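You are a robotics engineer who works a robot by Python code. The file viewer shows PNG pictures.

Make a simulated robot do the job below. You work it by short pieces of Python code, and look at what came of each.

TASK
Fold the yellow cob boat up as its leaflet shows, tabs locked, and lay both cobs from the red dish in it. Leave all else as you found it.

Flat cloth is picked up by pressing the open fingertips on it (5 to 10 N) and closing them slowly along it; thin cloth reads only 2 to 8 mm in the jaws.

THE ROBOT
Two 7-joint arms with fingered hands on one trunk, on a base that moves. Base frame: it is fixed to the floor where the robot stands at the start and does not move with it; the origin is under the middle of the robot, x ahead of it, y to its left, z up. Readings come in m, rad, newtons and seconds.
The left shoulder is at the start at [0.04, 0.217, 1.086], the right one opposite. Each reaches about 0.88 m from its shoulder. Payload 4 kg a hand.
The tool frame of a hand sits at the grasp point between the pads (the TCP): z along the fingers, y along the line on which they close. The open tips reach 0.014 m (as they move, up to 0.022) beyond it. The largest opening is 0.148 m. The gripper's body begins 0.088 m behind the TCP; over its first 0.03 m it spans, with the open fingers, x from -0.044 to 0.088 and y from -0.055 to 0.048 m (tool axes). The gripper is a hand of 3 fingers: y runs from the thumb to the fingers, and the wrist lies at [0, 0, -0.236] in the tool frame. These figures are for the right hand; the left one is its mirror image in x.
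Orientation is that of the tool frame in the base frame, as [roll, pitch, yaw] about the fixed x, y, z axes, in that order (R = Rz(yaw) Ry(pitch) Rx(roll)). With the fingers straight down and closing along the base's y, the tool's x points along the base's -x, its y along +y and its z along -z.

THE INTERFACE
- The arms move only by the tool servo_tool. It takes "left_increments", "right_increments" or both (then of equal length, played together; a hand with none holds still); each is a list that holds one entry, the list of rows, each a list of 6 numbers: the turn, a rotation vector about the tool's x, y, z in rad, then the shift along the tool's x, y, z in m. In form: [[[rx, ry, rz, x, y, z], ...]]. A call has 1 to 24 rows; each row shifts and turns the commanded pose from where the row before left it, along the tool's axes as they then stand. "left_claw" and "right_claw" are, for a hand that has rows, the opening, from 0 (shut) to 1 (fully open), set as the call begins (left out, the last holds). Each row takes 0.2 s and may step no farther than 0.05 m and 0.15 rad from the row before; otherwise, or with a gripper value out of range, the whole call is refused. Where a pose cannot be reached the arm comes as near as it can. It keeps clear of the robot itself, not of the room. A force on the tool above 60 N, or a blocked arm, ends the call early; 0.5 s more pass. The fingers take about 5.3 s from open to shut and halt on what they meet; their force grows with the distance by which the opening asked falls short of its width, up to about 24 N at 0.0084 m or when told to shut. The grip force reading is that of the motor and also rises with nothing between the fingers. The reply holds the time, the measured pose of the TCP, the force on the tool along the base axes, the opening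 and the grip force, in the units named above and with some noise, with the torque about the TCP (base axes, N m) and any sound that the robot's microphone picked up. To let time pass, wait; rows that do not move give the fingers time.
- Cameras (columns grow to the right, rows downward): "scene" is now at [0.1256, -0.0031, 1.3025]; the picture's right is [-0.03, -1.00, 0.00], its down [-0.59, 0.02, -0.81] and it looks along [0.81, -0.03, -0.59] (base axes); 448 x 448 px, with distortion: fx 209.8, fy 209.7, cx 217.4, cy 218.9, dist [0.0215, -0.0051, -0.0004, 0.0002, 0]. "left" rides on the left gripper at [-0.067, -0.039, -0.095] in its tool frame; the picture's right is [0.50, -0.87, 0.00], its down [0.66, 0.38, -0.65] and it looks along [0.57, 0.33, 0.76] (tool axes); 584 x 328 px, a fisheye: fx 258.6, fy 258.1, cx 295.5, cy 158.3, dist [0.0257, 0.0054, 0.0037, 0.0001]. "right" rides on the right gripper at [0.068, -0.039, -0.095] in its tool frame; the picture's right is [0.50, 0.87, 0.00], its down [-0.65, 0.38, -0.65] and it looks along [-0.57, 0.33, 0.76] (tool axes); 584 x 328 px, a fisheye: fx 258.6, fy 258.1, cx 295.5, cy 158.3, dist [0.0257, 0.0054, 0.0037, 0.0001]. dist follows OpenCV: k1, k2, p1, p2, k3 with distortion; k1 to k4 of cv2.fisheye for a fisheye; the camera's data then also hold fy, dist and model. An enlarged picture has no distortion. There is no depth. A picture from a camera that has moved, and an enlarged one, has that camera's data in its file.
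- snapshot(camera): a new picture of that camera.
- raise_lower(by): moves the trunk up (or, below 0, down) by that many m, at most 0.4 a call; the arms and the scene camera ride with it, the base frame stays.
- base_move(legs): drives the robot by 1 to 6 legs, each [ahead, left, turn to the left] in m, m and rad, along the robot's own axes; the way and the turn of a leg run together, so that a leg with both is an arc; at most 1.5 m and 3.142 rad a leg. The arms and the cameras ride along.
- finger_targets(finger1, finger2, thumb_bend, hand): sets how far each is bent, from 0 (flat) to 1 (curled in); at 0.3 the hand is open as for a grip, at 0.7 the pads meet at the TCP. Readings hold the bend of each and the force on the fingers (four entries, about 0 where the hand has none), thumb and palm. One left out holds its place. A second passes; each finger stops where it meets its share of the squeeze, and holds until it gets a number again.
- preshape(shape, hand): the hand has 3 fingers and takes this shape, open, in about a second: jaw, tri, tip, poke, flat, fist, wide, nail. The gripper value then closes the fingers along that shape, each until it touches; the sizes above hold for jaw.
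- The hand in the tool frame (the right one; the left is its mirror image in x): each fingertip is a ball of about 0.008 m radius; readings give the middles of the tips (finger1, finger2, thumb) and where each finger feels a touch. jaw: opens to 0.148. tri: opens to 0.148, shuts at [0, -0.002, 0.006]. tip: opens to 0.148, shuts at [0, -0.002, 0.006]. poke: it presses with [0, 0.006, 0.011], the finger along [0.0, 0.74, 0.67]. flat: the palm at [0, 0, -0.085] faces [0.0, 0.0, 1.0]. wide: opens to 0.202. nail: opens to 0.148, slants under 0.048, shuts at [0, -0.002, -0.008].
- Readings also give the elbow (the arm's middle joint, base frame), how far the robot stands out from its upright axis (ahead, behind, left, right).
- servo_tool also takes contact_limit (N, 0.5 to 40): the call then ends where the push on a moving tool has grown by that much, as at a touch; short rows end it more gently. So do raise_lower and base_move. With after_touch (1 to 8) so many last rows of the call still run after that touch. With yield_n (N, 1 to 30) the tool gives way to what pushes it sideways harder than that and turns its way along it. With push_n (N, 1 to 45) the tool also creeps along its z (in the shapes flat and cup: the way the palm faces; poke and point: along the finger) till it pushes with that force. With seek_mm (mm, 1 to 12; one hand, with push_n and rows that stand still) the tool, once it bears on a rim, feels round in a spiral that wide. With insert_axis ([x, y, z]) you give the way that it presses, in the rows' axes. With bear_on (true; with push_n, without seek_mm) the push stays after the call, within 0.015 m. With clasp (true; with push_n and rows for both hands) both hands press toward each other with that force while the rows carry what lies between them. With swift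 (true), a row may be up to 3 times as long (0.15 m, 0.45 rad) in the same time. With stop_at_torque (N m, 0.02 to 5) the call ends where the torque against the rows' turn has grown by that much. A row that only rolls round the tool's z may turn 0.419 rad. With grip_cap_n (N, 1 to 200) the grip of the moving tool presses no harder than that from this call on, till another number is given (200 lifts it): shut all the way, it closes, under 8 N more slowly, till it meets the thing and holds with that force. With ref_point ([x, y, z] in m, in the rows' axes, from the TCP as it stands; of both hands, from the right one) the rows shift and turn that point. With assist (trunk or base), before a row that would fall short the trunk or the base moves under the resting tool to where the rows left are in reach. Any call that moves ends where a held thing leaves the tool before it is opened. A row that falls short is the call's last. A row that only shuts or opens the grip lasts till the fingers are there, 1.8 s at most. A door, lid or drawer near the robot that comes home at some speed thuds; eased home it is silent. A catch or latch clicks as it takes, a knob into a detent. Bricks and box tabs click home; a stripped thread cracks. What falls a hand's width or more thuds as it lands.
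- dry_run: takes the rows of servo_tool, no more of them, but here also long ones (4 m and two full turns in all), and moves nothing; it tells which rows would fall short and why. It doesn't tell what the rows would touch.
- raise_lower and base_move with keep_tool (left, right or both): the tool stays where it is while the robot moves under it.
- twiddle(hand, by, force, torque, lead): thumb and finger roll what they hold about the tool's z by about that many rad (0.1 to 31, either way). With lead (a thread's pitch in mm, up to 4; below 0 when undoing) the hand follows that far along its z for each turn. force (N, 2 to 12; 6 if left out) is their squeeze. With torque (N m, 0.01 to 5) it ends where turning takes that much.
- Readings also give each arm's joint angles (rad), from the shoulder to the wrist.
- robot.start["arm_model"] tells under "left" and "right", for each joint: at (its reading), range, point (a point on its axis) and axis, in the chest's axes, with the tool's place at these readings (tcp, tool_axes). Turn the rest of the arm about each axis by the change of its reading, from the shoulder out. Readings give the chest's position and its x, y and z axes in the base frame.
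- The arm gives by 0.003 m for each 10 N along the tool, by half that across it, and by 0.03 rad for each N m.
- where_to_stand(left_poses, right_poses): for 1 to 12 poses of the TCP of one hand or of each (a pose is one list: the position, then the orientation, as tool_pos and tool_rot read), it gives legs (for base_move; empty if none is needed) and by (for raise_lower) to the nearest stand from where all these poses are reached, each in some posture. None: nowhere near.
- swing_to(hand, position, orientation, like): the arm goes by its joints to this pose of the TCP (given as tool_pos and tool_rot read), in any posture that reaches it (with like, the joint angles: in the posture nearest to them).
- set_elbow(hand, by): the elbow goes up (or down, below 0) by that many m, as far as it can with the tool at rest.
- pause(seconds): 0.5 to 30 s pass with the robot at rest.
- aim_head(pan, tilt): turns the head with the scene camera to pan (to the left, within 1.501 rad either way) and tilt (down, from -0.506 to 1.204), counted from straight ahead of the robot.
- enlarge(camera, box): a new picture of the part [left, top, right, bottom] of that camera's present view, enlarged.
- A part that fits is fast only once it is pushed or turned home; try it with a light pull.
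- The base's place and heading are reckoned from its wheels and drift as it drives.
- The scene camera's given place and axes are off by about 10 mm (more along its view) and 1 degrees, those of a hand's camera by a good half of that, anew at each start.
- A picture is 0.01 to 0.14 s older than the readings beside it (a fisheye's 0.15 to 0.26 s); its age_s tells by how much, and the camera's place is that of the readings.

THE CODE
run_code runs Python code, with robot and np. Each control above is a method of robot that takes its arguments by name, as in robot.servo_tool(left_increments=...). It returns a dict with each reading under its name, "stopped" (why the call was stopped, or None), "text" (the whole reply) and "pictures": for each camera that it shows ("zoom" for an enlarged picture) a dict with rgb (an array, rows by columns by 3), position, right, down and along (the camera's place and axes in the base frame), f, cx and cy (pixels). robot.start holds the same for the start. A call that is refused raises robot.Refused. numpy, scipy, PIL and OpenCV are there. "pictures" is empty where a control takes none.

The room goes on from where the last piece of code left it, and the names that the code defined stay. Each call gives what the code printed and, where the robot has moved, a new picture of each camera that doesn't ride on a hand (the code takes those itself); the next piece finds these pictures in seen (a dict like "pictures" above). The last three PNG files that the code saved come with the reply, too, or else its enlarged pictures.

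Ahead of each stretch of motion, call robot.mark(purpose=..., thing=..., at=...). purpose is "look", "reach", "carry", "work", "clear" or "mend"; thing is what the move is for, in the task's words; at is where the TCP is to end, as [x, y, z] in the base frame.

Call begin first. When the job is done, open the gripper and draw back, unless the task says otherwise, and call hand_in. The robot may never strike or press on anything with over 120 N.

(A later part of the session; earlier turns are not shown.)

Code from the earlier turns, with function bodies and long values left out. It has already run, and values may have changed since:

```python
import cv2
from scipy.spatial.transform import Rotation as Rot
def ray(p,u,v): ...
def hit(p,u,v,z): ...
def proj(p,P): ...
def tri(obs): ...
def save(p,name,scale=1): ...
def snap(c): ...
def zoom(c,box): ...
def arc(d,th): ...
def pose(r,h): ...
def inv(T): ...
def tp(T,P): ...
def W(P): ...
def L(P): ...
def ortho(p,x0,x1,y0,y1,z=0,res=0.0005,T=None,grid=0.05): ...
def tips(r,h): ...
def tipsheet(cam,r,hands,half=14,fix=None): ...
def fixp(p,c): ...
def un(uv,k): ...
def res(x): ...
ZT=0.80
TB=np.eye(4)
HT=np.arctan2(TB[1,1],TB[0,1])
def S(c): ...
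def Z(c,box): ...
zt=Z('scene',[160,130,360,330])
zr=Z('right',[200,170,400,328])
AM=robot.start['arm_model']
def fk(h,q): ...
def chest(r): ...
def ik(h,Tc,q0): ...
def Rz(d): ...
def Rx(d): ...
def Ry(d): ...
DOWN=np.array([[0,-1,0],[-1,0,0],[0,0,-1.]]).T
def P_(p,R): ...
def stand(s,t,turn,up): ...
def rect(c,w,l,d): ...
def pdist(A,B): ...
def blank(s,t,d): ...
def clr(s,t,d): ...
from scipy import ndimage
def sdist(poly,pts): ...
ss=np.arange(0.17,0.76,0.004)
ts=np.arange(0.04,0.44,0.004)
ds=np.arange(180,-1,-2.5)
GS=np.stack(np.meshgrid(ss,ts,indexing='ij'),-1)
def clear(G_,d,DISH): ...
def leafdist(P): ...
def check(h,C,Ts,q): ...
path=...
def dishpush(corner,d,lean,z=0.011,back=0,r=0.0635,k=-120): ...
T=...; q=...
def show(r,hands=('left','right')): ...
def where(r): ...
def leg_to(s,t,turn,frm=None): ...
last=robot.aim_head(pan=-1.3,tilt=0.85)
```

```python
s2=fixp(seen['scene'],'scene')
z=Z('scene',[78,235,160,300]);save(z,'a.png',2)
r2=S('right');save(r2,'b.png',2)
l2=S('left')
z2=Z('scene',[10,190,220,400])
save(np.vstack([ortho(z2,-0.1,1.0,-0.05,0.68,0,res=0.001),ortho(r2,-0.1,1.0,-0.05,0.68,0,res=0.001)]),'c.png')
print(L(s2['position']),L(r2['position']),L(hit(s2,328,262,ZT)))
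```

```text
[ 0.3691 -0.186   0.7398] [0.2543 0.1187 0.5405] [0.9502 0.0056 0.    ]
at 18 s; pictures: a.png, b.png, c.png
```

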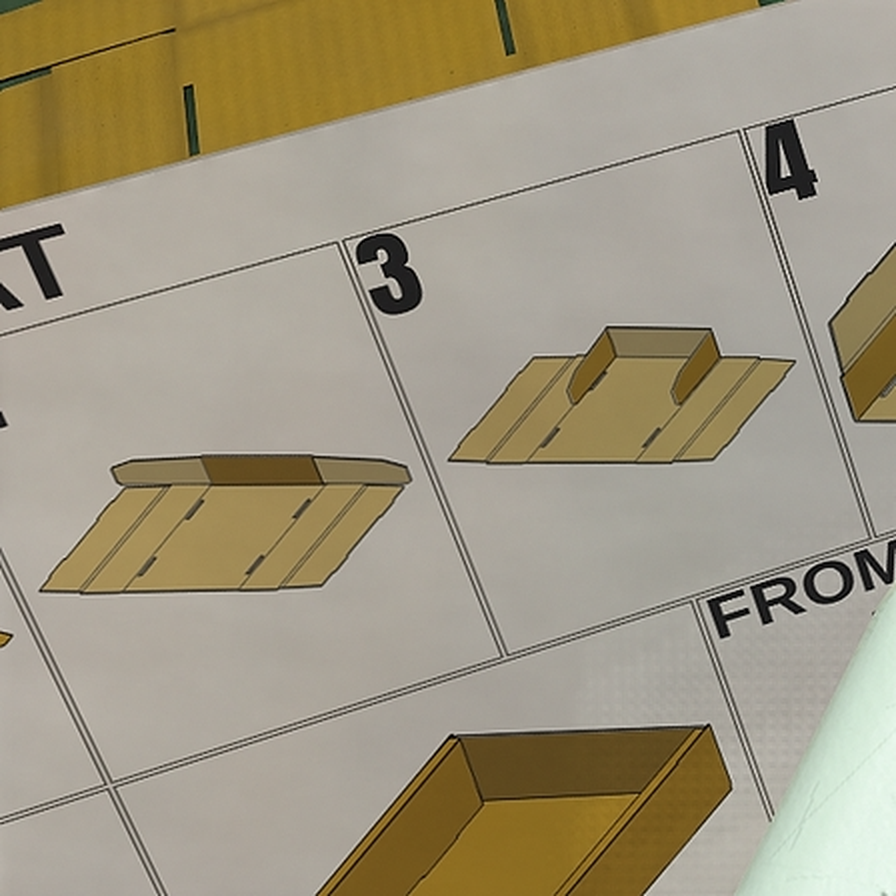

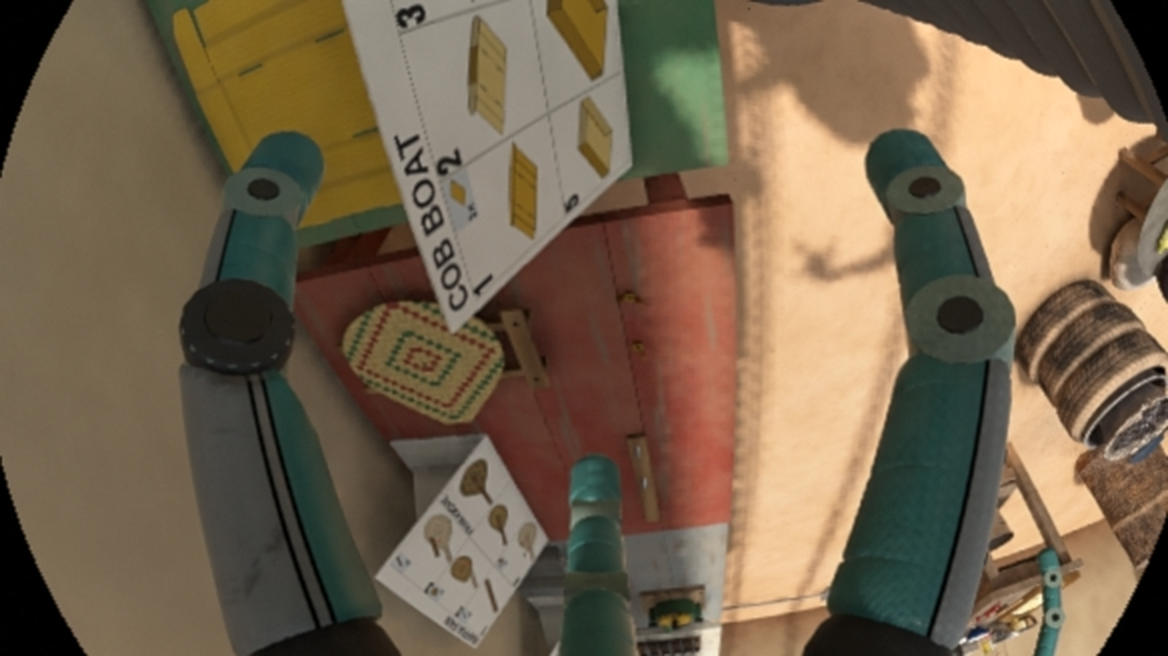

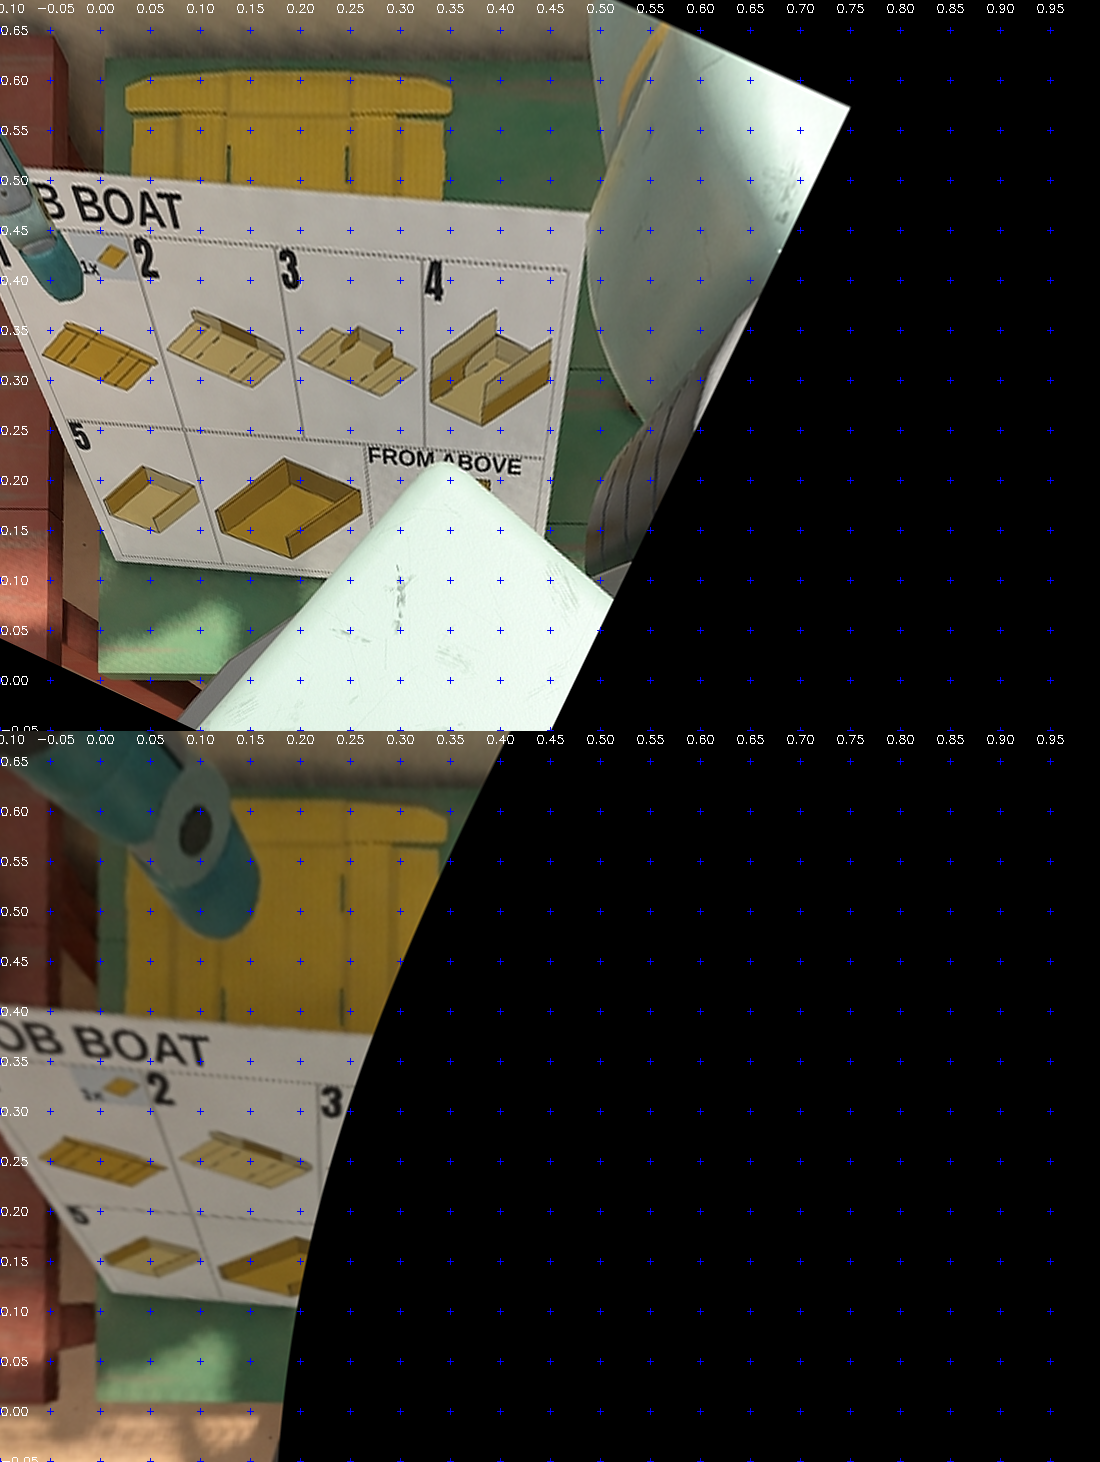

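```python
from scipy.interpolate import PchipInterpolator
def cur(h): return inv(TB)@pose(last,h)
CMD={}
def dense(Ts,v,w):
    c=[0]
    for A,B in zip(Ts[:-1],Ts[1:]):
        c.append(c[-1]+max(np.linalg.norm(B[:3,3]-A[:3,3])/v,Rot.from_matrix(A[:3,:3].T@B[:3,:3]).magnitude()/w,1e-3))
    return np.array(c)
def sample(Ts,c,n,smooth=True):
    qs=Rot.from_matrix([T[:3,:3] for T in Ts]).as_quat()
    for i in range(1,len(qs)):
        if qs[i]@qs[i-1]<0: qs[i]*=-1
    Y=np.hstack([[T[:3,3] for T in Ts],qs]);x=np.linspace(0,c[-1],n+1)
    y=PchipInterpolator(c,Y)(x) if smooth else np.stack([np.interp(x,c,Y[:,i]) for i in range(7)],1)
    return [P_(a[:3],Rot.from_quat(a[3:]).as_matrix()) for a in y]
def rows_of(Ps):
    out=[]
    for A,B in zip(Ps[:-1],Ps[1:]):
        D=inv(A)@B;out.append([*map(float,Rot.from_matrix(D[:3,:3]).as_rotvec()),*map(float,D[:3,3])])
    return out
def plan(paths,v=0.035,w=0.12,fromcmd=False,smooth=True,nmin=1):
    full={h:[CMD[h] if fromcmd and h in CMD else cur(h)]+list(T) for h,T in paths.items()}
    cs={h:dense(T,v,w) for h,T in full.items()};n=max(nmin,int(np.ceil(max(c[-1] for c in cs.values()))))
    while True:
        Ps={h:sample(full[h],cs[h],n,smooth) for h in full};R={h:rows_of(Ps[h]) for h in full}
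        a=np.vstack(list(R.values()))
        if np.linalg.norm(a[:,:3],axis=1).max()<0.149 and np.linalg.norm(a[:,3:],axis=1).max()<0.0495: return Ps,R,n
        n+=1
LOG=[]
def go(paths,v=0.035,w=0.12,claw={},fromcmd=False,smooth=True,dry=False,nmin=1,quiet=False,**kw):
    global last
    Ps,R,n=plan(paths,v,w,fromcmd,smooth,nmin)
    if dry:
        idx=np.unique(np.linspace(0,n,min(n,24)+1).round().astype(int))
        r=robot.dry_run(**{h+'_increments':[rows_of([Ps[h][i] for i in idx])] for h in R});print(n,'rows;',r['text']);return Ps
    k=int(np.ceil(n/24));ed=np.linspace(0,n,k+1).round().astype(int)
    for a,b in zip(ed[:-1],ed[1:]):
        args={h+'_increments':[R[h][a:b]] for h in R}
        if a==0: args.update({h+'_claw':float(c) for h,c in claw.items()})
        last=robot.servo_tool(**args,**kw);LOG.append(last)
        for h in R: CMD[h]=Ps[h][b]
        if last['stopped']:
            for h in R: CMD[h]=cur(h)
            break
    if not quiet:
        show(last,list(R))
        for h in R:
            D=inv(Ps[h][-1])@cur(h);print('    err',cur(h)[:3,3]-Ps[h][-1][:3,3],Rot.from_matrix(D[:3,:3]).as_rotvec())
    return last
Tpre=dishpush((0.516,0.266),-13,12,z=0.075,back=0.008,k=60)
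pp={'right':[P_([0.44,0.2,0.39],Rz(62)@DOWN),P_([0.565,0.25,0.27],Rz(75)@DOWN),Tpre]}
Ps=go(pp,dry=True)
q=check('right',inv(TB)@chest(last),Ps['right'][::3],last['right_joint angles'])
```

```text
19 rows; every row is in reach
right fingertips at the last pose, as now bent (base frame): [[1.711, -0.453, 0.874], [1.608, -0.36, 0.9], [1.74, -0.314, 0.874]]
[0.175 0.132 0.446] err 0.0000 [ 1.78  0.75 -1.32  2.03 -2.12  2.35  2.04] reach 0.398 elb [0.41 0.26 0.6 ] leaf: fore 0.338 up 0.332 hand 0.233
[0.283 0.156 0.436] err 0.0000 [ 1.8   1.07 -1.3   2.25 -2.06  2.36  1.87] reach 0.340 elb [0.52 0.27 0.58] leaf: fore 0.335 up 0.328 hand 0.209
[0.379 0.181 0.412] err 0.0001 [ 1.82  1.41 -1.34  2.36 -2.09  2.38  1.53] reach 0.310 elb [0.64 0.23 0.56] leaf: fore 0.350 up 0.348 hand 0.174
[0.465 0.208 0.378] err 0.0001 [ 1.72  1.73 -1.35  2.36 -2.19  2.34  1.11] reach 0.312 elb [0.73 0.17 0.53] leaf: fore 0.353 up 0.383 hand 0.132
[0.55  0.239 0.308] err 0.0001 [ 1.66  1.99 -1.57  2.25 -2.23  2.04  0.75] reach 0.341 elb [0.79 0.09 0.52] leaf: fore 0.307 up 0.414 hand 0.123
[0.563 0.259 0.225] err 0.0001 [ 1.71  1.99 -1.89  2.12 -2.22  1.7   0.69] reach 0.374 elb [0.78 0.09 0.5 ] leaf: fore 0.240 up 0.410 hand 0.124
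[0.536 0.273 0.124] err 0.0001 [ 1.87  1.87 -2.36  1.9  -2.03  1.24  0.67] reach 0.429 elb [0.76 0.13 0.48] leaf: fore 0.165 up 0.385 hand 0.116
at 18 s; pictures: scene
```

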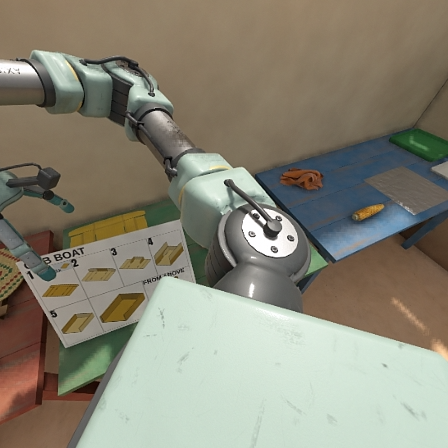

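```python
pp={'right':[P_([0.45,0.2,0.39],Rz(62)@DOWN),P_([0.575,0.25,0.26],Rz(75)@DOWN),Tpre]}
go(pp,claw={'right':0.75});print(last['right_fingertips'],last['trunk travel left (down, up)'])
r3=S('right');save(r3,'a.png',2)
save(ortho(r3,0.1,0.8,-0.05,0.68,0,res=0.0007),'b.png')
```

```text
t 22.2 stopped: None
  extra {"right joints allow a turn about the tool's z of": [2.269, -3.665]}
  right tcp [0.514  0.2758 0.0867] F [ 0.  -0.9 -1.3] w 0.1091 ff [0.0, 0.1, 0.1, 0.1, 0.0, 0.0] q [ 1.87  1.74 -2.55  1.81 -1.83  0.96  0.7 ] elb [0.73 0.16 0.49]
    tips [[0.5648, 0.2392, 0.0745], [0.4576, 0.2477, 0.0937], [0.5172, 0.3388, 0.0736]]
    err [ 0.0002 -0.0002 -0.0008] [-0.0003  0.0008  0.0023]
[[0.0549, 0.0319, 0.0058], [-0.0543, 0.0321, 0.0062], [0.0004, -0.0641, 0.0065]] [-0.5, 0.006]
at 22 s; pictures: scene, a.png, b.png
```

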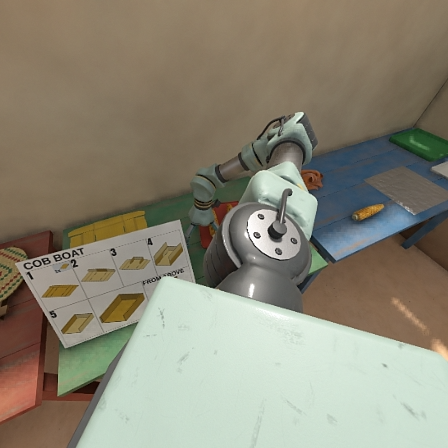

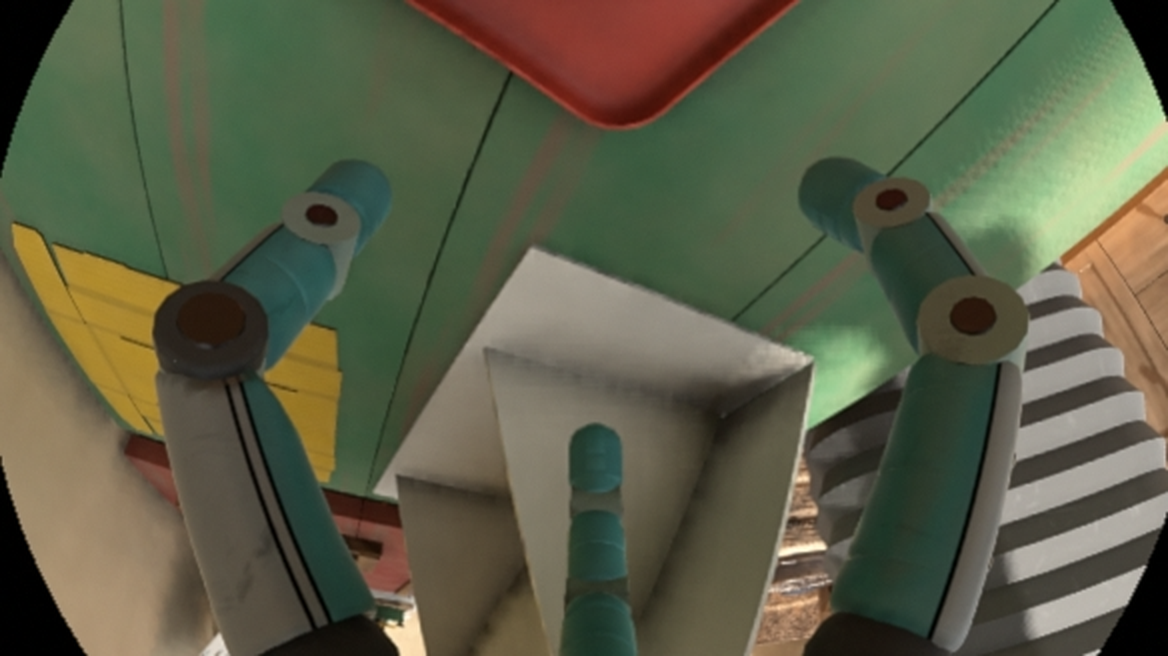

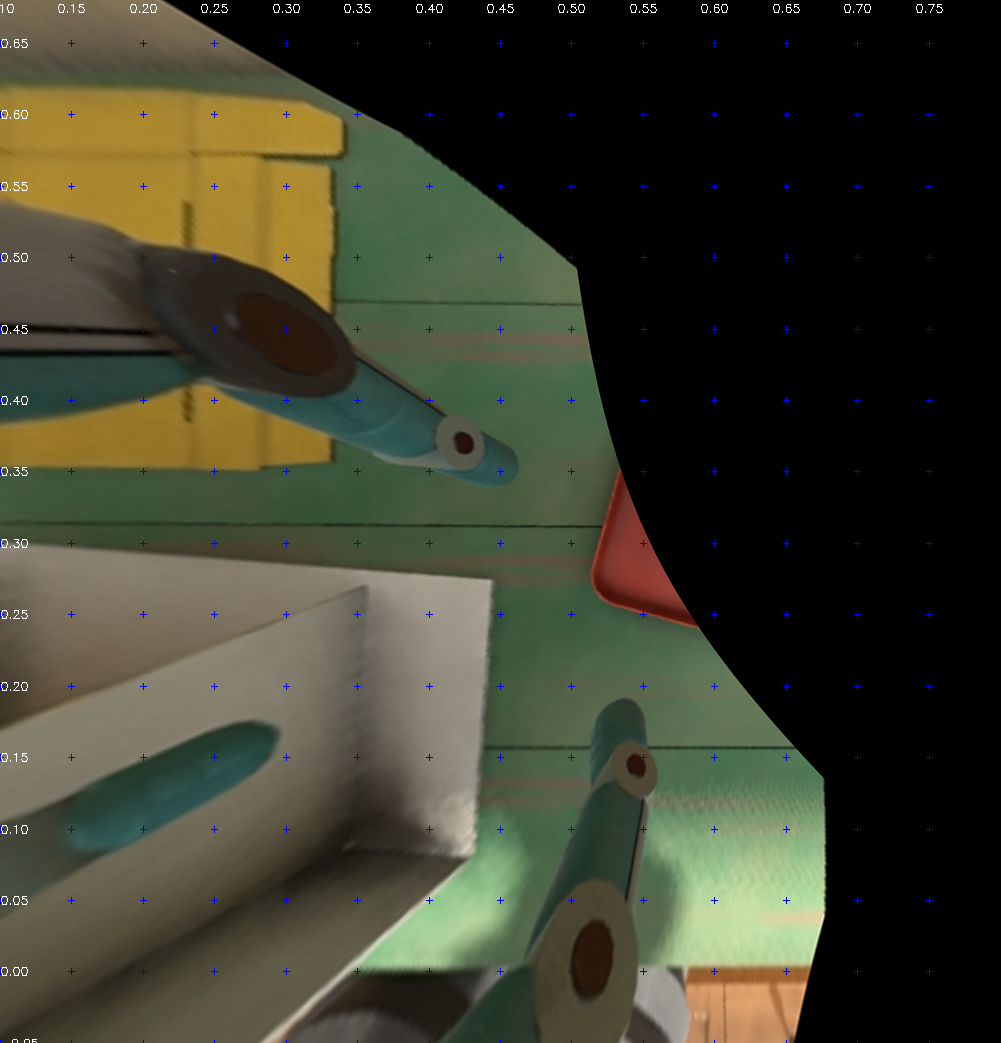

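```python
c0=np.array([0.519,0.263]);c1=np.array([0.742,0.362])
def dp(f,**k): return dishpush(c0+(c1-c0)*f,-13+10*f,12-6*f,z=0.012,k=60,**k)
robot.mark(purpose='work',thing='red dish (slide aside to let the cob boat pass)',at=W(dp(1)[:3,3]).tolist())
go({'right':[dp(0,back=0.008)]},v=0.02,contact_limit=4)
if not last['stopped']:
    go({'right':[dp(0.15)]},v=0.005,contact_limit=12,fromcmd=True)
r4=S('right');save(r4,'a.png',2)
```

```text
t 26.1 stopped: None
  extra {"right joints allow a turn about the tool's z of": [2.269, -3.665]}
  right tcp [0.5178 0.2728 0.0287] F [0.7 0.2 0.3] w 0.1091 ff [0.0, 0.0, 0.1, 0.0, 0.0, 0.0] q [ 1.48  1.51 -2.52  1.68 -1.5   0.5   0.74] elb [0.68 0.21 0.5 ]
    tips [[0.5686, 0.2363, 0.0163], [0.4615, 0.2446, 0.0359], [0.5208, 0.3358, 0.0156]]
    err [ 0.001  -0.0002  0.0042] [ 0.0003 -0.003  -0.0001]
t 28.4 stopped: None
  extra {'right_touch': [[0.0575, 0.0257, 0.0046], None, [0.0064, -0.0619, 0.005]], "right joints allow a turn about the tool's z of": [2.618, -3.316]}
  right tcp [0.5566 0.2914 0.0253] F [-1.1  0.8 -0.6] w 0.1113 ff [1.0, 0.0, 0.0, 0.0, 1.0, 0.1] q [ 1.24  1.54 -2.29  1.57 -1.33  0.55  0.46] elb [0.69 0.2  0.5 ]
    tips [[0.6085, 0.2563, 0.0135], [0.5009, 0.2617, 0.0314], [0.5582, 0.3545, 0.0126]]
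    err [-0.0003  0.      0.0013] [-0.0007 -0.0006  0.0007]
at 28 s; pictures: scene, a.png
```

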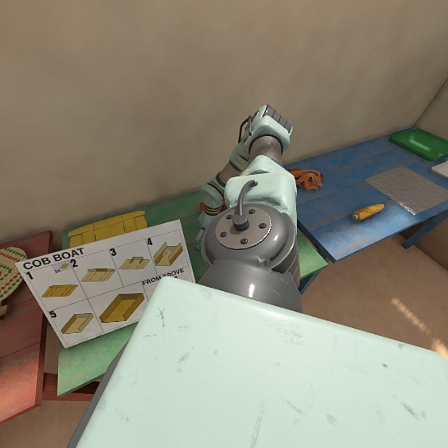

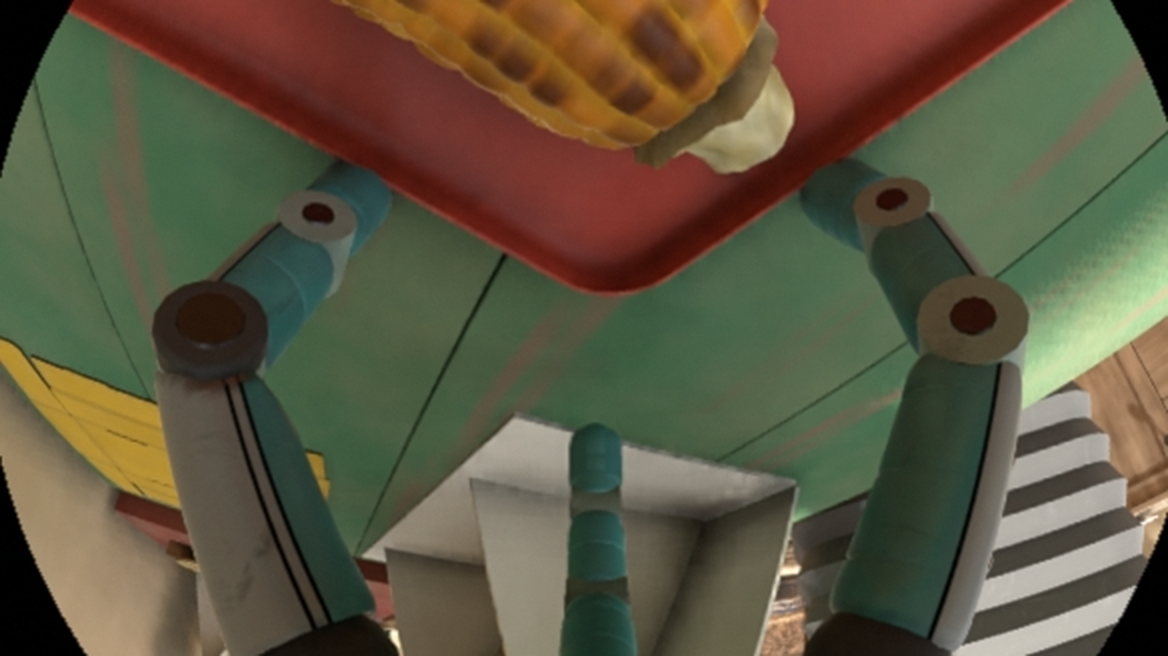

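```python
pp={'right':[dp(0.4),dp(0.7),dp(1.0)]}
Ps,R,n=plan(pp,v=0.012,fromcmd=True)
d=robot.dry_run(right_increments=[R['right']]);print(d['text'])
if 'every row' in d['text']:
    go(pp,v=0.012,fromcmd=True)
r5=S('right');save(r5,'a.png',2)
save(ortho(r5,0.65,0.9,0.25,0.5,0.013,res=0.0004),'b.png')
```

```text
every row is in reach
right fingertips at the last pose, as now bent (base frame): [[1.96, -0.492, 0.813], [1.866, -0.435, 0.823], [1.963, -0.381, 0.813]]
t 32.4 stopped: None
  extra {'right_touch': [[0.0558, 0.0253, 0.0059], None, [0.0068, -0.0621, 0.0059]], "right joints allow a turn about the tool's z of": [4.014, -2.094]}
  right tcp [0.7438 0.3781 0.0239] F [-1.5 -0.7  1.3] w 0.1125 ff [1.1, 0.0, 0.0, 0.1, 0.9, 0.1] q [ 0.65  1.38 -2.09  0.68 -0.38  0.99 -0.9 ] elb [0.67 0.2  0.44]
    tips [[0.8005, 0.351, 0.0133], [0.693, 0.3402, 0.0247], [0.7366, 0.4414, 0.014]]
    err [0.0002 0.0027 0.0026] [-0.0013 -0.0052 -0.0023]
at 32 s; pictures: scene, a.png, b.png
```

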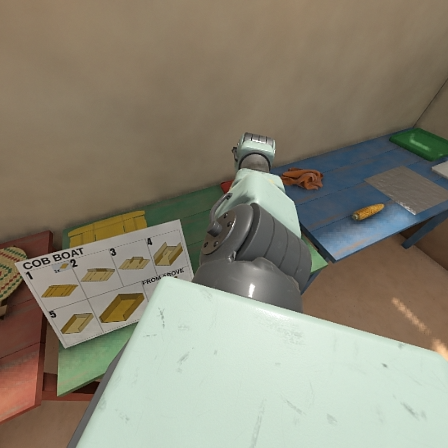

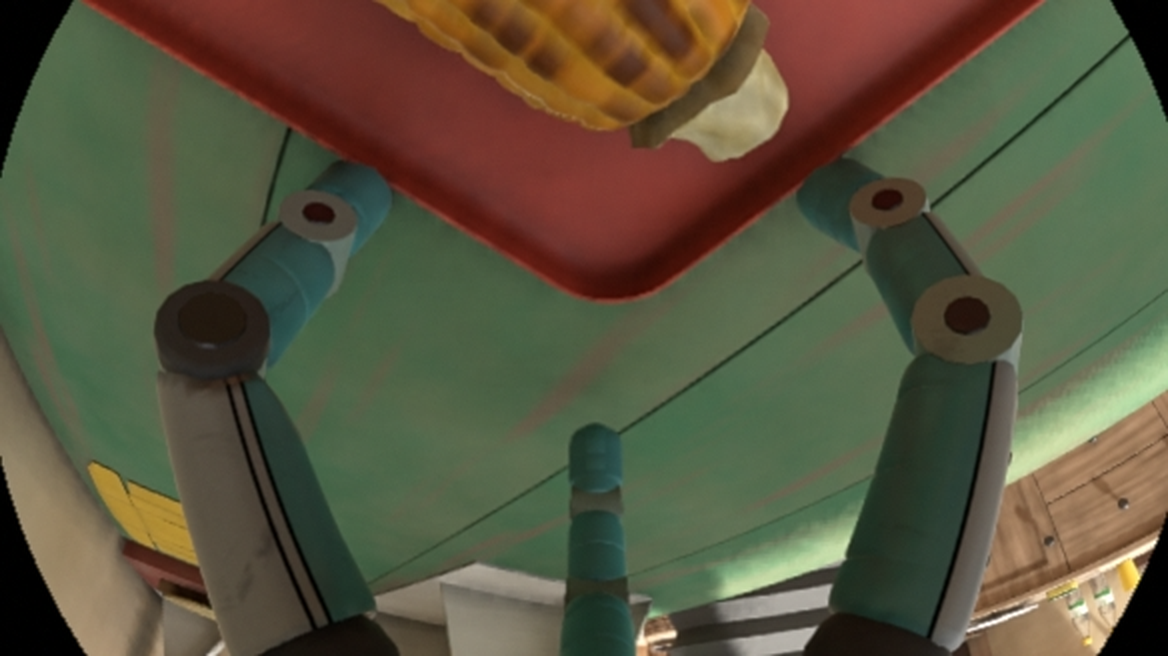

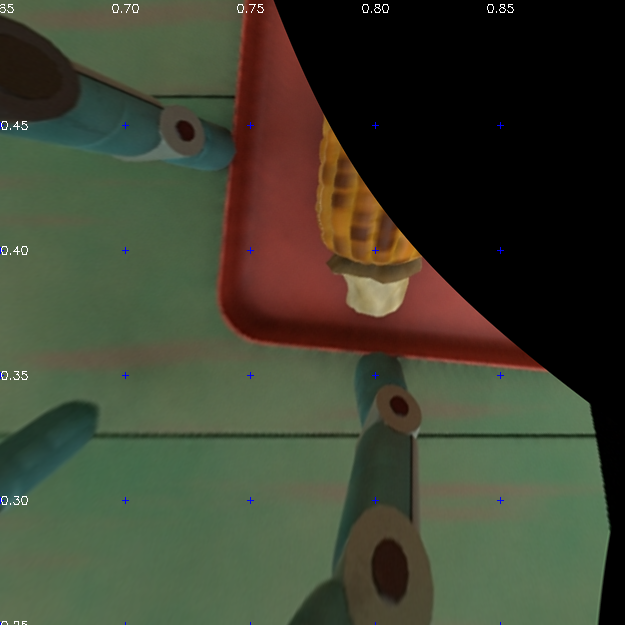

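```python
pp={'right':[P_([0.68,0.36,0.07],Rz(110)@DOWN),P_([0.55,0.39,0.13],Rz(155)@DOWN),P_([0.38,0.41,0.13],Rz(210)@DOWN),P_([0.185,0.405,0.06],Rz(270)@DOWN)]}
Ps=go({'right':pp['right']+[P_([0.185,0.405,0.012],Rz(270)@DOWN)]},dry=True)
q=check('right',inv(TB)@chest(last),Ps['right'][::2]+Ps['right'][-1:],last['right_joint angles'])
print(tp(inv(TB)@chest(last),AM['right']['point'][1]))
```

```text
30 rows; every row is in reach
right fingertips at the last pose, as now bent (base frame): [[1.479, -0.016, 0.802], [1.567, -0.083, 0.803], [1.464, -0.125, 0.803]]
[0.744 0.378 0.024] err 0.0000 [ 0.65  1.37 -2.1   0.66 -0.4   1.   -0.89] reach 0.629 elb [0.66 0.21 0.44] leaf: fore 0.284 up 0.291 hand 0.350
[0.693 0.361 0.062] err 0.0005 [ 0.78  1.62 -1.83  1.26 -1.22  0.73 -0.28] reach 0.557 elb [0.71 0.19 0.51] leaf: fore 0.277 up 0.361 hand 0.275
[0.651 0.362 0.087] err 0.0001 [ 0.82  1.66 -1.71  1.42 -1.51  0.83 -0.23] reach 0.531 elb [0.71 0.18 0.53] leaf: fore 0.245 up 0.371 hand 0.236
[0.616 0.371 0.109] err 0.0000 [ 0.86  1.66 -1.61  1.48 -1.67  0.97 -0.36] reach 0.519 elb [0.71 0.18 0.53] leaf: fore 0.226 up 0.370 hand 0.209
[0.582 0.382 0.125] err 0.0000 [ 0.9   1.63 -1.54  1.5  -1.77  1.09 -0.54] reach 0.515 elb [0.7  0.19 0.52] leaf: fore 0.215 up 0.363 hand 0.189
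[0.547 0.39  0.13 ] err 0.0000 [ 0.94  1.57 -1.5   1.5  -1.85  1.19 -0.7 ] reach 0.515 elb [0.69 0.2  0.51] leaf: fore 0.202 up 0.349 hand 0.171
[0.51  0.397 0.13 ] err 0.0000 [ 0.98  1.5  -1.48  1.49 -1.92  1.25 -0.86] reach 0.516 elb [0.67 0.21 0.5 ] leaf: fore 0.189 up 0.331 hand 0.155
[0.472 0.402 0.13 ] err 0.0000 [ 1.03  1.43 -1.48  1.47 -1.98  1.32 -1.05] reach 0.520 elb [0.65 0.22 0.49] leaf: fore 0.181 up 0.309 hand 0.148
[0.434 0.407 0.13 ] err 0.0000 [ 1.08  1.35 -1.49  1.44 -2.02  1.37 -1.24] reach 0.526 elb [0.62 0.24 0.48] leaf: fore 0.177 up 0.287 hand 0.149
[0.395 0.41  0.13 ] err 0.0000 [ 1.13  1.26 -1.51  1.41 -2.05  1.41 -1.41] reach 0.533 elb [0.6  0.25 0.47] leaf: fore 0.174 up 0.264 hand 0.150
[0.353 0.41  0.129] err 0.0000 [ 1.17  1.17 -1.54  1.36 -2.07  1.44 -1.59] reach 0.540 elb [0.56 0.26 0.46] leaf: fore 0.171 up 0.240 hand 0.147
[0.301 0.409 0.122] err 0.0001 [ 1.21  1.05 -1.57  1.27 -2.07  1.45 -1.82] reach 0.555 elb [0.52 0.26 0.45] leaf: fore 0.165 up 0.212 hand 0.144
[0.249 0.407 0.109] err 0.0001 [ 1.23  0.9  -1.6   1.14 -2.06  1.44 -2.09] reach 0.576 elb [0.47 0.26 0.44] leaf: fore 0.153 up 0.188 hand 0.140
[0.207 0.406 0.09 ] err 0.0001 [ 1.22  0.77 -1.62  0.97 -2.03  1.41 -2.34] reach 0.598 elb [0.42 0.26 0.43] leaf: fore 0.137 up 0.172 hand 0.136
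[0.186 0.405 0.066] err 0.0001 [ 1.19  0.66 -1.61  0.81 -2.    1.37 -2.51] reach 0.615 elb [0.39 0.25 0.41] leaf: fore 0.116 up 0.156 hand 0.135
[0.185 0.405 0.012] err 0.0002 [ 1.09  0.52 -1.56  0.52 -1.93  1.29 -2.65] reach 0.637 elb [0.35 0.22 0.38] leaf: fore 0.070 up 0.125 hand 0.135
[0.185 0.405 0.012] err 0.0000 [ 1.09  0.52 -1.56  0.51 -1.93  1.29 -2.66] reach 0.638 elb [0.35 0.22 0.38] leaf: fore 0.070 up 0.125 hand 0.135
[ 0.4697 -0.0918  0.5286]
at 32 s; pictures: scene
```

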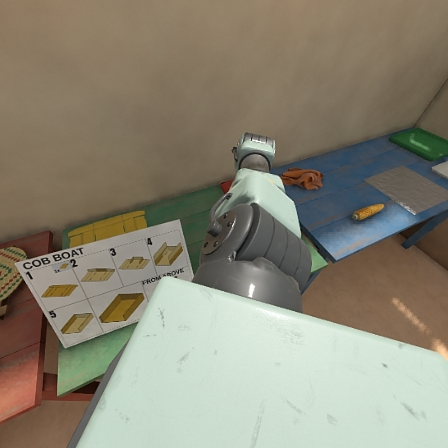

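```python
robot.mark(purpose='reach',thing='yellow cob boat',at=W([0.17,0.403,0.016]).tolist())
go({'right':[P_([0.68,0.36,0.07],Rz(110)@DOWN),P_([0.55,0.39,0.12],Rz(165)@DOWN),P_([0.42,0.41,0.12],Rz(215)@DOWN)]},claw={'right':0.41},w=0.135)
r6=S('right')
s_,t_,a_=where(last)
last=robot.base_move(legs=[leg_to(s_-0.09,t_,a_)]);show(last,['right']);print(where(last))
pp={'right':[P_([0.22,0.405,0.095],Rz(255)@DOWN),P_([0.172,0.403,0.055],Rz(270)@DOWN)]}
go(pp,v=0.03)
r7=S('right');save(r7,'a.png',2)
save(ortho(r7,-0.02,0.6,0.25,0.68,0.0025,res=0.0005),'b.png')
save(ortho(r6,0.4,1.05,0.15,0.68,0.0,res=0.0007),'c.png')
q=check('right',inv(TB)@chest(last),[cur('right'),P_([0.17,0.403,0.014],Rz(270)@DOWN)],last['right_joint angles'])
```

```text
t 36.2 stopped: None
  extra {"right joints allow a turn about the tool's z of": [4.538, -1.396]}
  right tcp [0.4186 0.4087 0.1164] F [-0.2 -0.4  1.2] w 0.0592 ff [0.0, 0.1, 0.1, 0.1, 0.0, 0.0] q [ 1.18  1.32 -1.65  1.43 -1.97  1.3  -1.56] elb [0.61 0.24 0.48]
    tips [[0.4154, 0.4462, 0.1105], [0.4526, 0.3916, 0.1107], [0.3863, 0.3868, 0.1111]]
    err [-0.0014 -0.0013 -0.0036] [-0.0006 -0.004  -0.0007]
t 38.1 stopped: None
  right tcp [0.329  0.4057 0.1187] F [ 0.6  0.8 -0.7] w 0.0592 ff [0.0, 0.1, 0.0, 0.0, 0.1, 0.1] q [ 1.18  1.32 -1.65  1.44 -1.98  1.3  -1.55] elb [0.52 0.24 0.48]
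    tips [[0.3259, 0.4433, 0.113], [0.3628, 0.3885, 0.113], [0.2965, 0.3841, 0.1132]]
(np.float64(0.2671467930224132), np.float64(-0.28114673184255956), np.float64(49.01955143926883))
t 40.4 stopped: None
  extra {"right joints allow a turn about the tool's z of": [5.76, -0.524]}
  right tcp [0.1713 0.4032 0.0541] F [ 0.4  0.2 -0.1] w 0.0592 ff [0.0, 0.1, 0.1, 0.1, 0.0, 0.0] q [ 1.18  0.89 -1.7   1.09 -1.94  1.25 -2.41] elb [0.38 0.26 0.43]
    tips [[0.1388, 0.4222, 0.0482], [0.2048, 0.4211, 0.0481], [0.1705, 0.3642, 0.0491]]
    err [-0.0007  0.0002 -0.0009] [0.0066 0.001  0.0032]
[0.171 0.403 0.054] err 0.0000 [ 1.17  0.87 -1.7   1.05 -1.93  1.26 -2.43] reach 0.588 elb [0.37 0.26 0.42] leaf: fore 0.117 up 0.166 hand 0.134
[0.17  0.403 0.014] err 0.0000 [ 1.09  0.8  -1.68  0.92 -1.9   1.19 -2.47] reach 0.604 elb [0.35 0.25 0.4 ] leaf: fore 0.089 up 0.140 hand 0.132
at 40 s; pictures: scene, a.png, b.png, c.png
```

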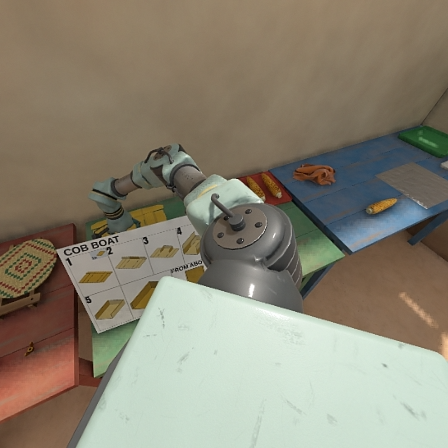

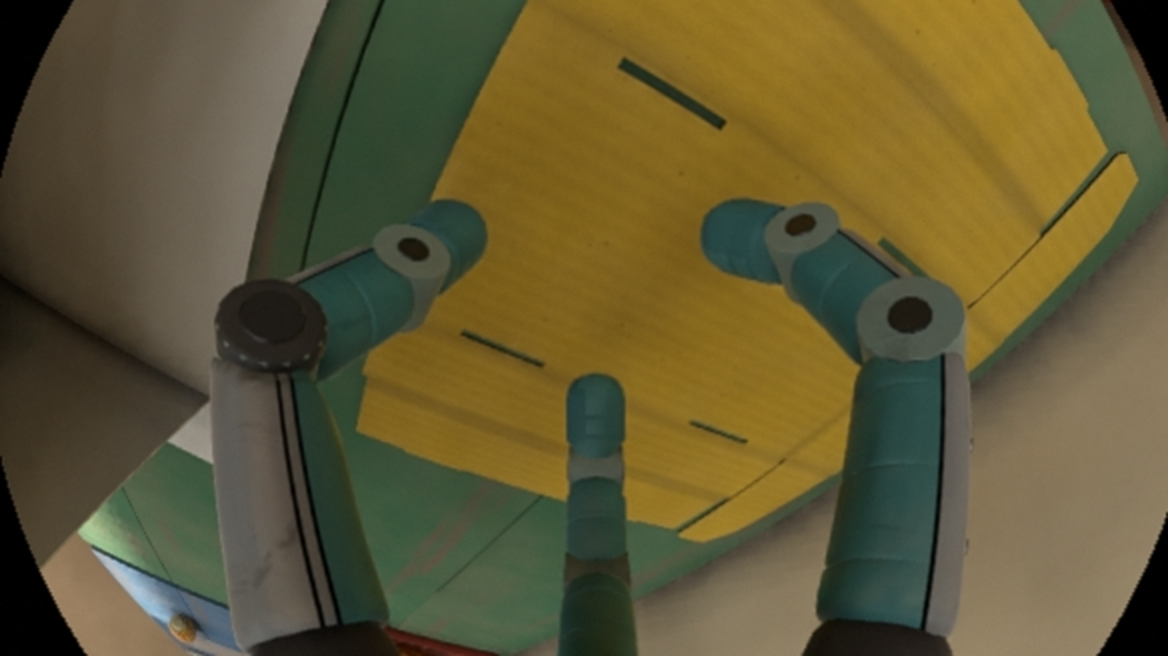

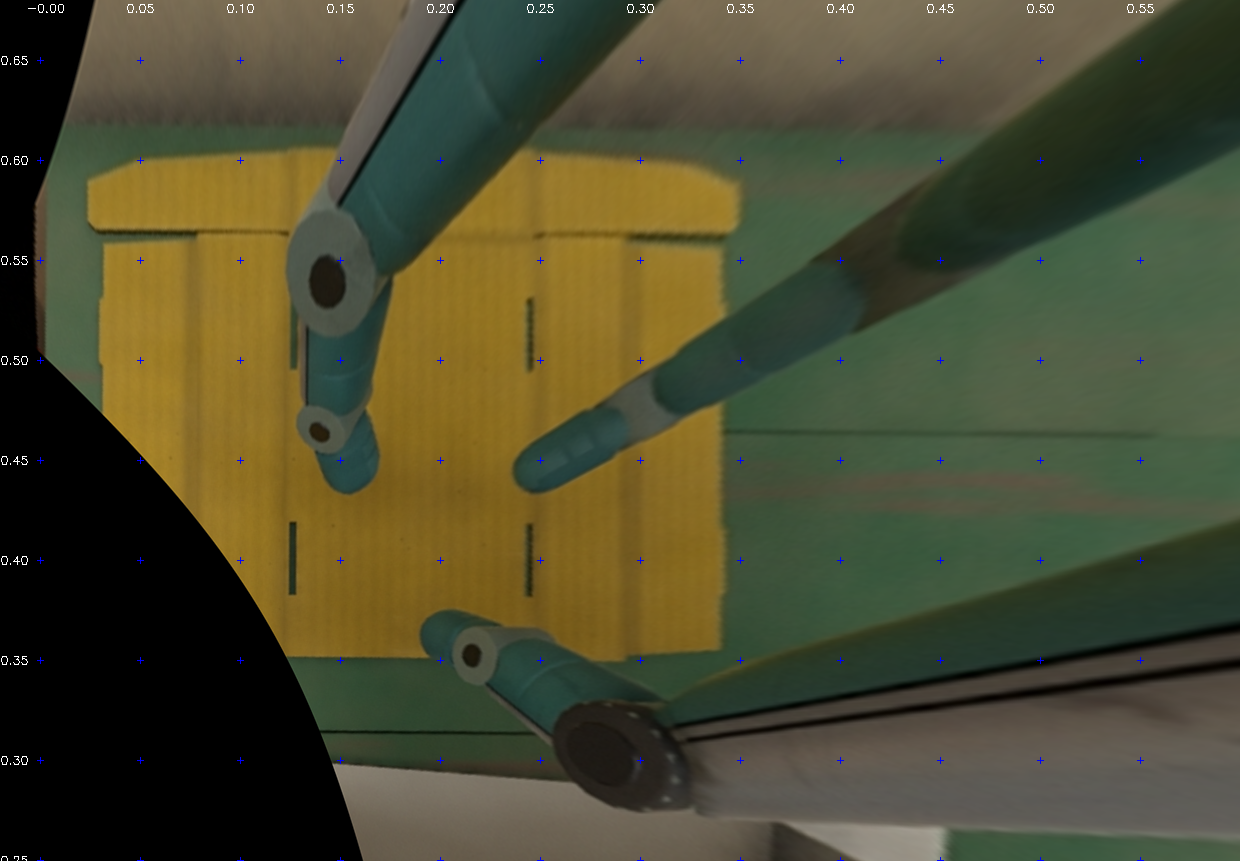

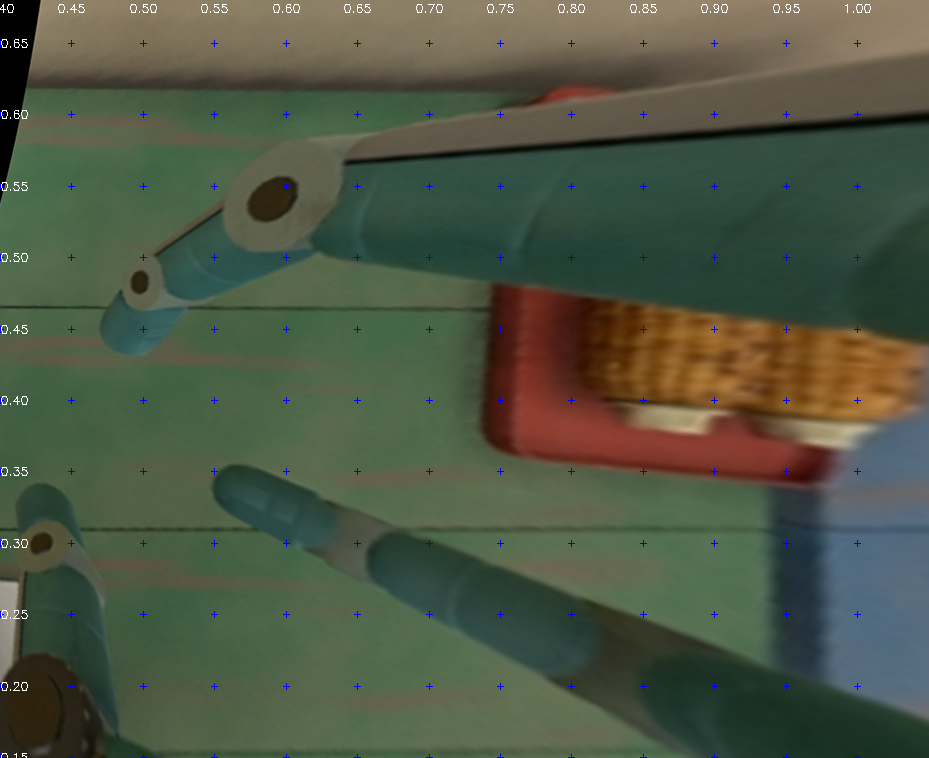

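```python
Rh=Rz(270)@DOWN
go({'right':[P_([0.176,0.405,0.026],Rh)]},v=0.012,quiet=True)
go({'right':[P_([0.176,0.405,0.006],Rh)]},v=0.002,contact_limit=3,fromcmd=True)
print(last.get('right_touch'),last['text'][:400])
```

```text
t 43.2 stopped: stopped in row 6 (right hand): the force on the tool changed by as much as was asked; the commanded pose now lies on the row's line, as far along as the tool got
  extra {'right_touch': [[0.0342, 0.0165, 0.0143], None, None], "right joints allow a turn about the tool's z of": [5.76, -0.524], 'stopped in row 6 (right hand)': "the force on the tool changed by as much as was asked; the commanded pose now lies on the row's line, as far along as the tool got"}
  right tcp [0.1766 0.4058 0.017 ] F [ 0.  -0.5  1.1] w 0.0598 ff [0.4, 0.1, 0.0, 0.0, 0.0, 0.0] q [ 1.1   0.83 -1.68  0.96 -1.91  1.18 -2.45] elb [0.36 0.25 0.41]
    tips [[0.1441, 0.4248, 0.0111], [0.2101, 0.4237, 0.0113], [0.1759, 0.3668, 0.0116]]
    err [0.0006 0.0008 0.011 ] [-0.0016 -0.003   0.0022]
[[0.0342, 0.0165, 0.0143], None, None] clock: 43.2
left_tool_pos: [0.8141, -0.2006, 1.2496]
left_tool_rot: [3.14, -0.003, -1.372]
left_ft_force: [-0.1, -0.5, -0.2]
left_wrist_torque: [0.04, 0.02, -0.02]
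left_grip_width: 0.1479
left_finger_force: 0.3
left_shape: jaw
left_bend: [0.3, 0.3, 0.3]
left_finger forces: [0.0, 0.0, 0.0, 0.1, 0.0, 0.0]
left_fingertips: [[-0.0715, 0.0413, 0.0055], [0.0715, 0.0408, 0.0064], [-0.0001, -0.0819, 0.005
at 43 s; pictures: scene
```

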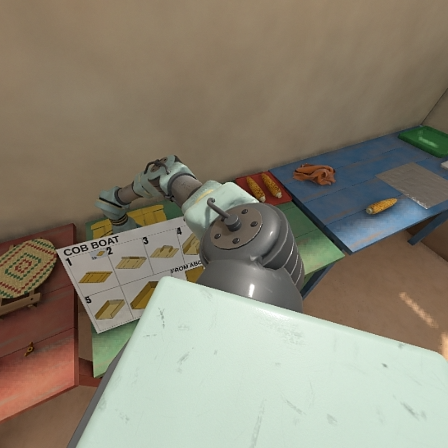

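```python
half=[(0.061,-0.0445),(0.138,-0.037),(0.163,-0.026),(0.163,-0.003),(0.1565,0.005),(0.1565,0.207),(0.108,0.212)]
OUT=np.array(half+[(-a,b) for a,b in half[::-1]]);HULL=cv2.convexHull(OUT.astype(np.float32))[:,0].astype(float)
HOLD=np.array([0.0095,0.1575])
FOOT=np.array([[0.015,0.11],[0.437,0.085],[0.449,0.275],[0.025,0.305]])
DISH=np.array([[0,0.012],[0.012,0],[0.205,0],[0.205,0.245],[0,0.245]])@Rz(-4.5)[:2,:2].T+[0.738,0.362]
C=np.array([clear(GS,d,DISH).min(0) for d in ds])
for m in np.arange(0.03,0,-0.001):
    lab,_=ndimage.label(C>m,np.ones((3,3,3)))
    a=lab[0,40,np.argmin(abs(ts-0.38))];b=lab[-1,np.argmin(abs(ss-0.7)),np.argmin(abs(ts-0.125))]
    if a and a==b: break
print(m)
for d in (170,160,150,140,130,120,110):
    i=np.argmin(abs(ds-d));k=(lab[i]==a)&(GS[...,1]>0.28)
    if k.any():
        g=GS[k];print('  ',d,g.min(0),g.max(0),g[C[i][k].argmax()],C[i][k].max())
def hold(s,t,d,z=None): return P_([s,t,CMD['right'][2,3] if z is None else z],Rz(d+90)@DOWN)
robot.mark(purpose='carry',thing='yellow cob boat (slide the flat blank to the table front)',at=W([0.72,0.12,0.016]).tolist())
go({'right':[hold(0.26,0.395,180),hold(0.40,0.378,174)]},v=0.018,push_n=6,fromcmd=True)
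def boxT(h='right'):
    T=cur(h);d=np.degrees(np.arctan2(*(T[:3,:3]@DOWN.T)[[1,0],0]))-90
    return P_([*(T[:2,3]-Rz(d)[:2,:2]@HOLD),0.003],Rz(d))
def draw(p,pts,closed=True,k=2,im=None,col=(255,0,0)):
    im=cv2.resize(p['rgb'],None,fx=k,fy=k,interpolation=cv2.INTER_CUBIC) if im is None else im
    pts=np.array(pts);pts=np.vstack([pts,pts[:1]]) if closed else pts
    for a,b in zip(pts[:-1],pts[1:]):
        Q=W(np.linspace(a,b,12));ok=((Q-p['position'])@p['along'])>0.01
        if ok.sum()>1: cv2.polylines(im,[((proj(p,Q[ok])+.5)*k-.5).round().astype(np.int32)],False,col,1,cv2.LINE_AA)
    return im
r8=S('right');save(draw(r8,tp(boxT(),np.c_[OUT,np.zeros(len(OUT))])),'a.png')
save(ortho(r8,0.15,0.9,0.15,0.68,0.0025,res=0.0007),'b.png')
```

```text
0.01899999999999999
   170 [0.17 0.34] [0.53  0.388] [0.502 0.364] 0.04235124593782866
   160 [0.39  0.336] [0.502 0.376] [0.478 0.36 ] 0.0352801975740997
   150 [0.442 0.344] [0.482 0.364] [0.474 0.356] 0.028020671226033595
   140 [0.466 0.356] [0.47 0.36] [0.466 0.36 ] 0.021541169533179333
   130 [0.474 0.36 ] [0.474 0.364] [0.474 0.364] 0.019711707095818036
   120 [0.478 0.284] [0.534 0.376] [0.486 0.368] 0.024042942443419386
   110 [0.486 0.284] [0.534 0.392] [0.494 0.388] 0.02582437935558945
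t 46.5 stopped: None
  extra {'right_touch': [[0.0318, 0.0212, 0.0151], [-0.0348, 0.0163, 0.0149], None], "right joints allow a turn about the tool's z of": [5.411, -0.524]}
  right tcp [0.3993 0.3797 0.0172] F [-2.1  0.4  6.3] w 0.0616 ff [1.1, 4.5, 0.0, 0.1, 0.1, 0.1] q [ 0.87  1.32 -1.65  1.35 -1.83  0.91 -2.38] elb [0.54 0.23 0.45]
    tips [[0.3674, 0.4019, 0.0115], [0.4342, 0.3945, 0.0115], [0.3948, 0.341, 0.0114]]
    err [-0.0007  0.0017  0.0002] [-0.0126  0.0051 -0.0084]
at 46 s; pictures: scene, a.png, b.png
```

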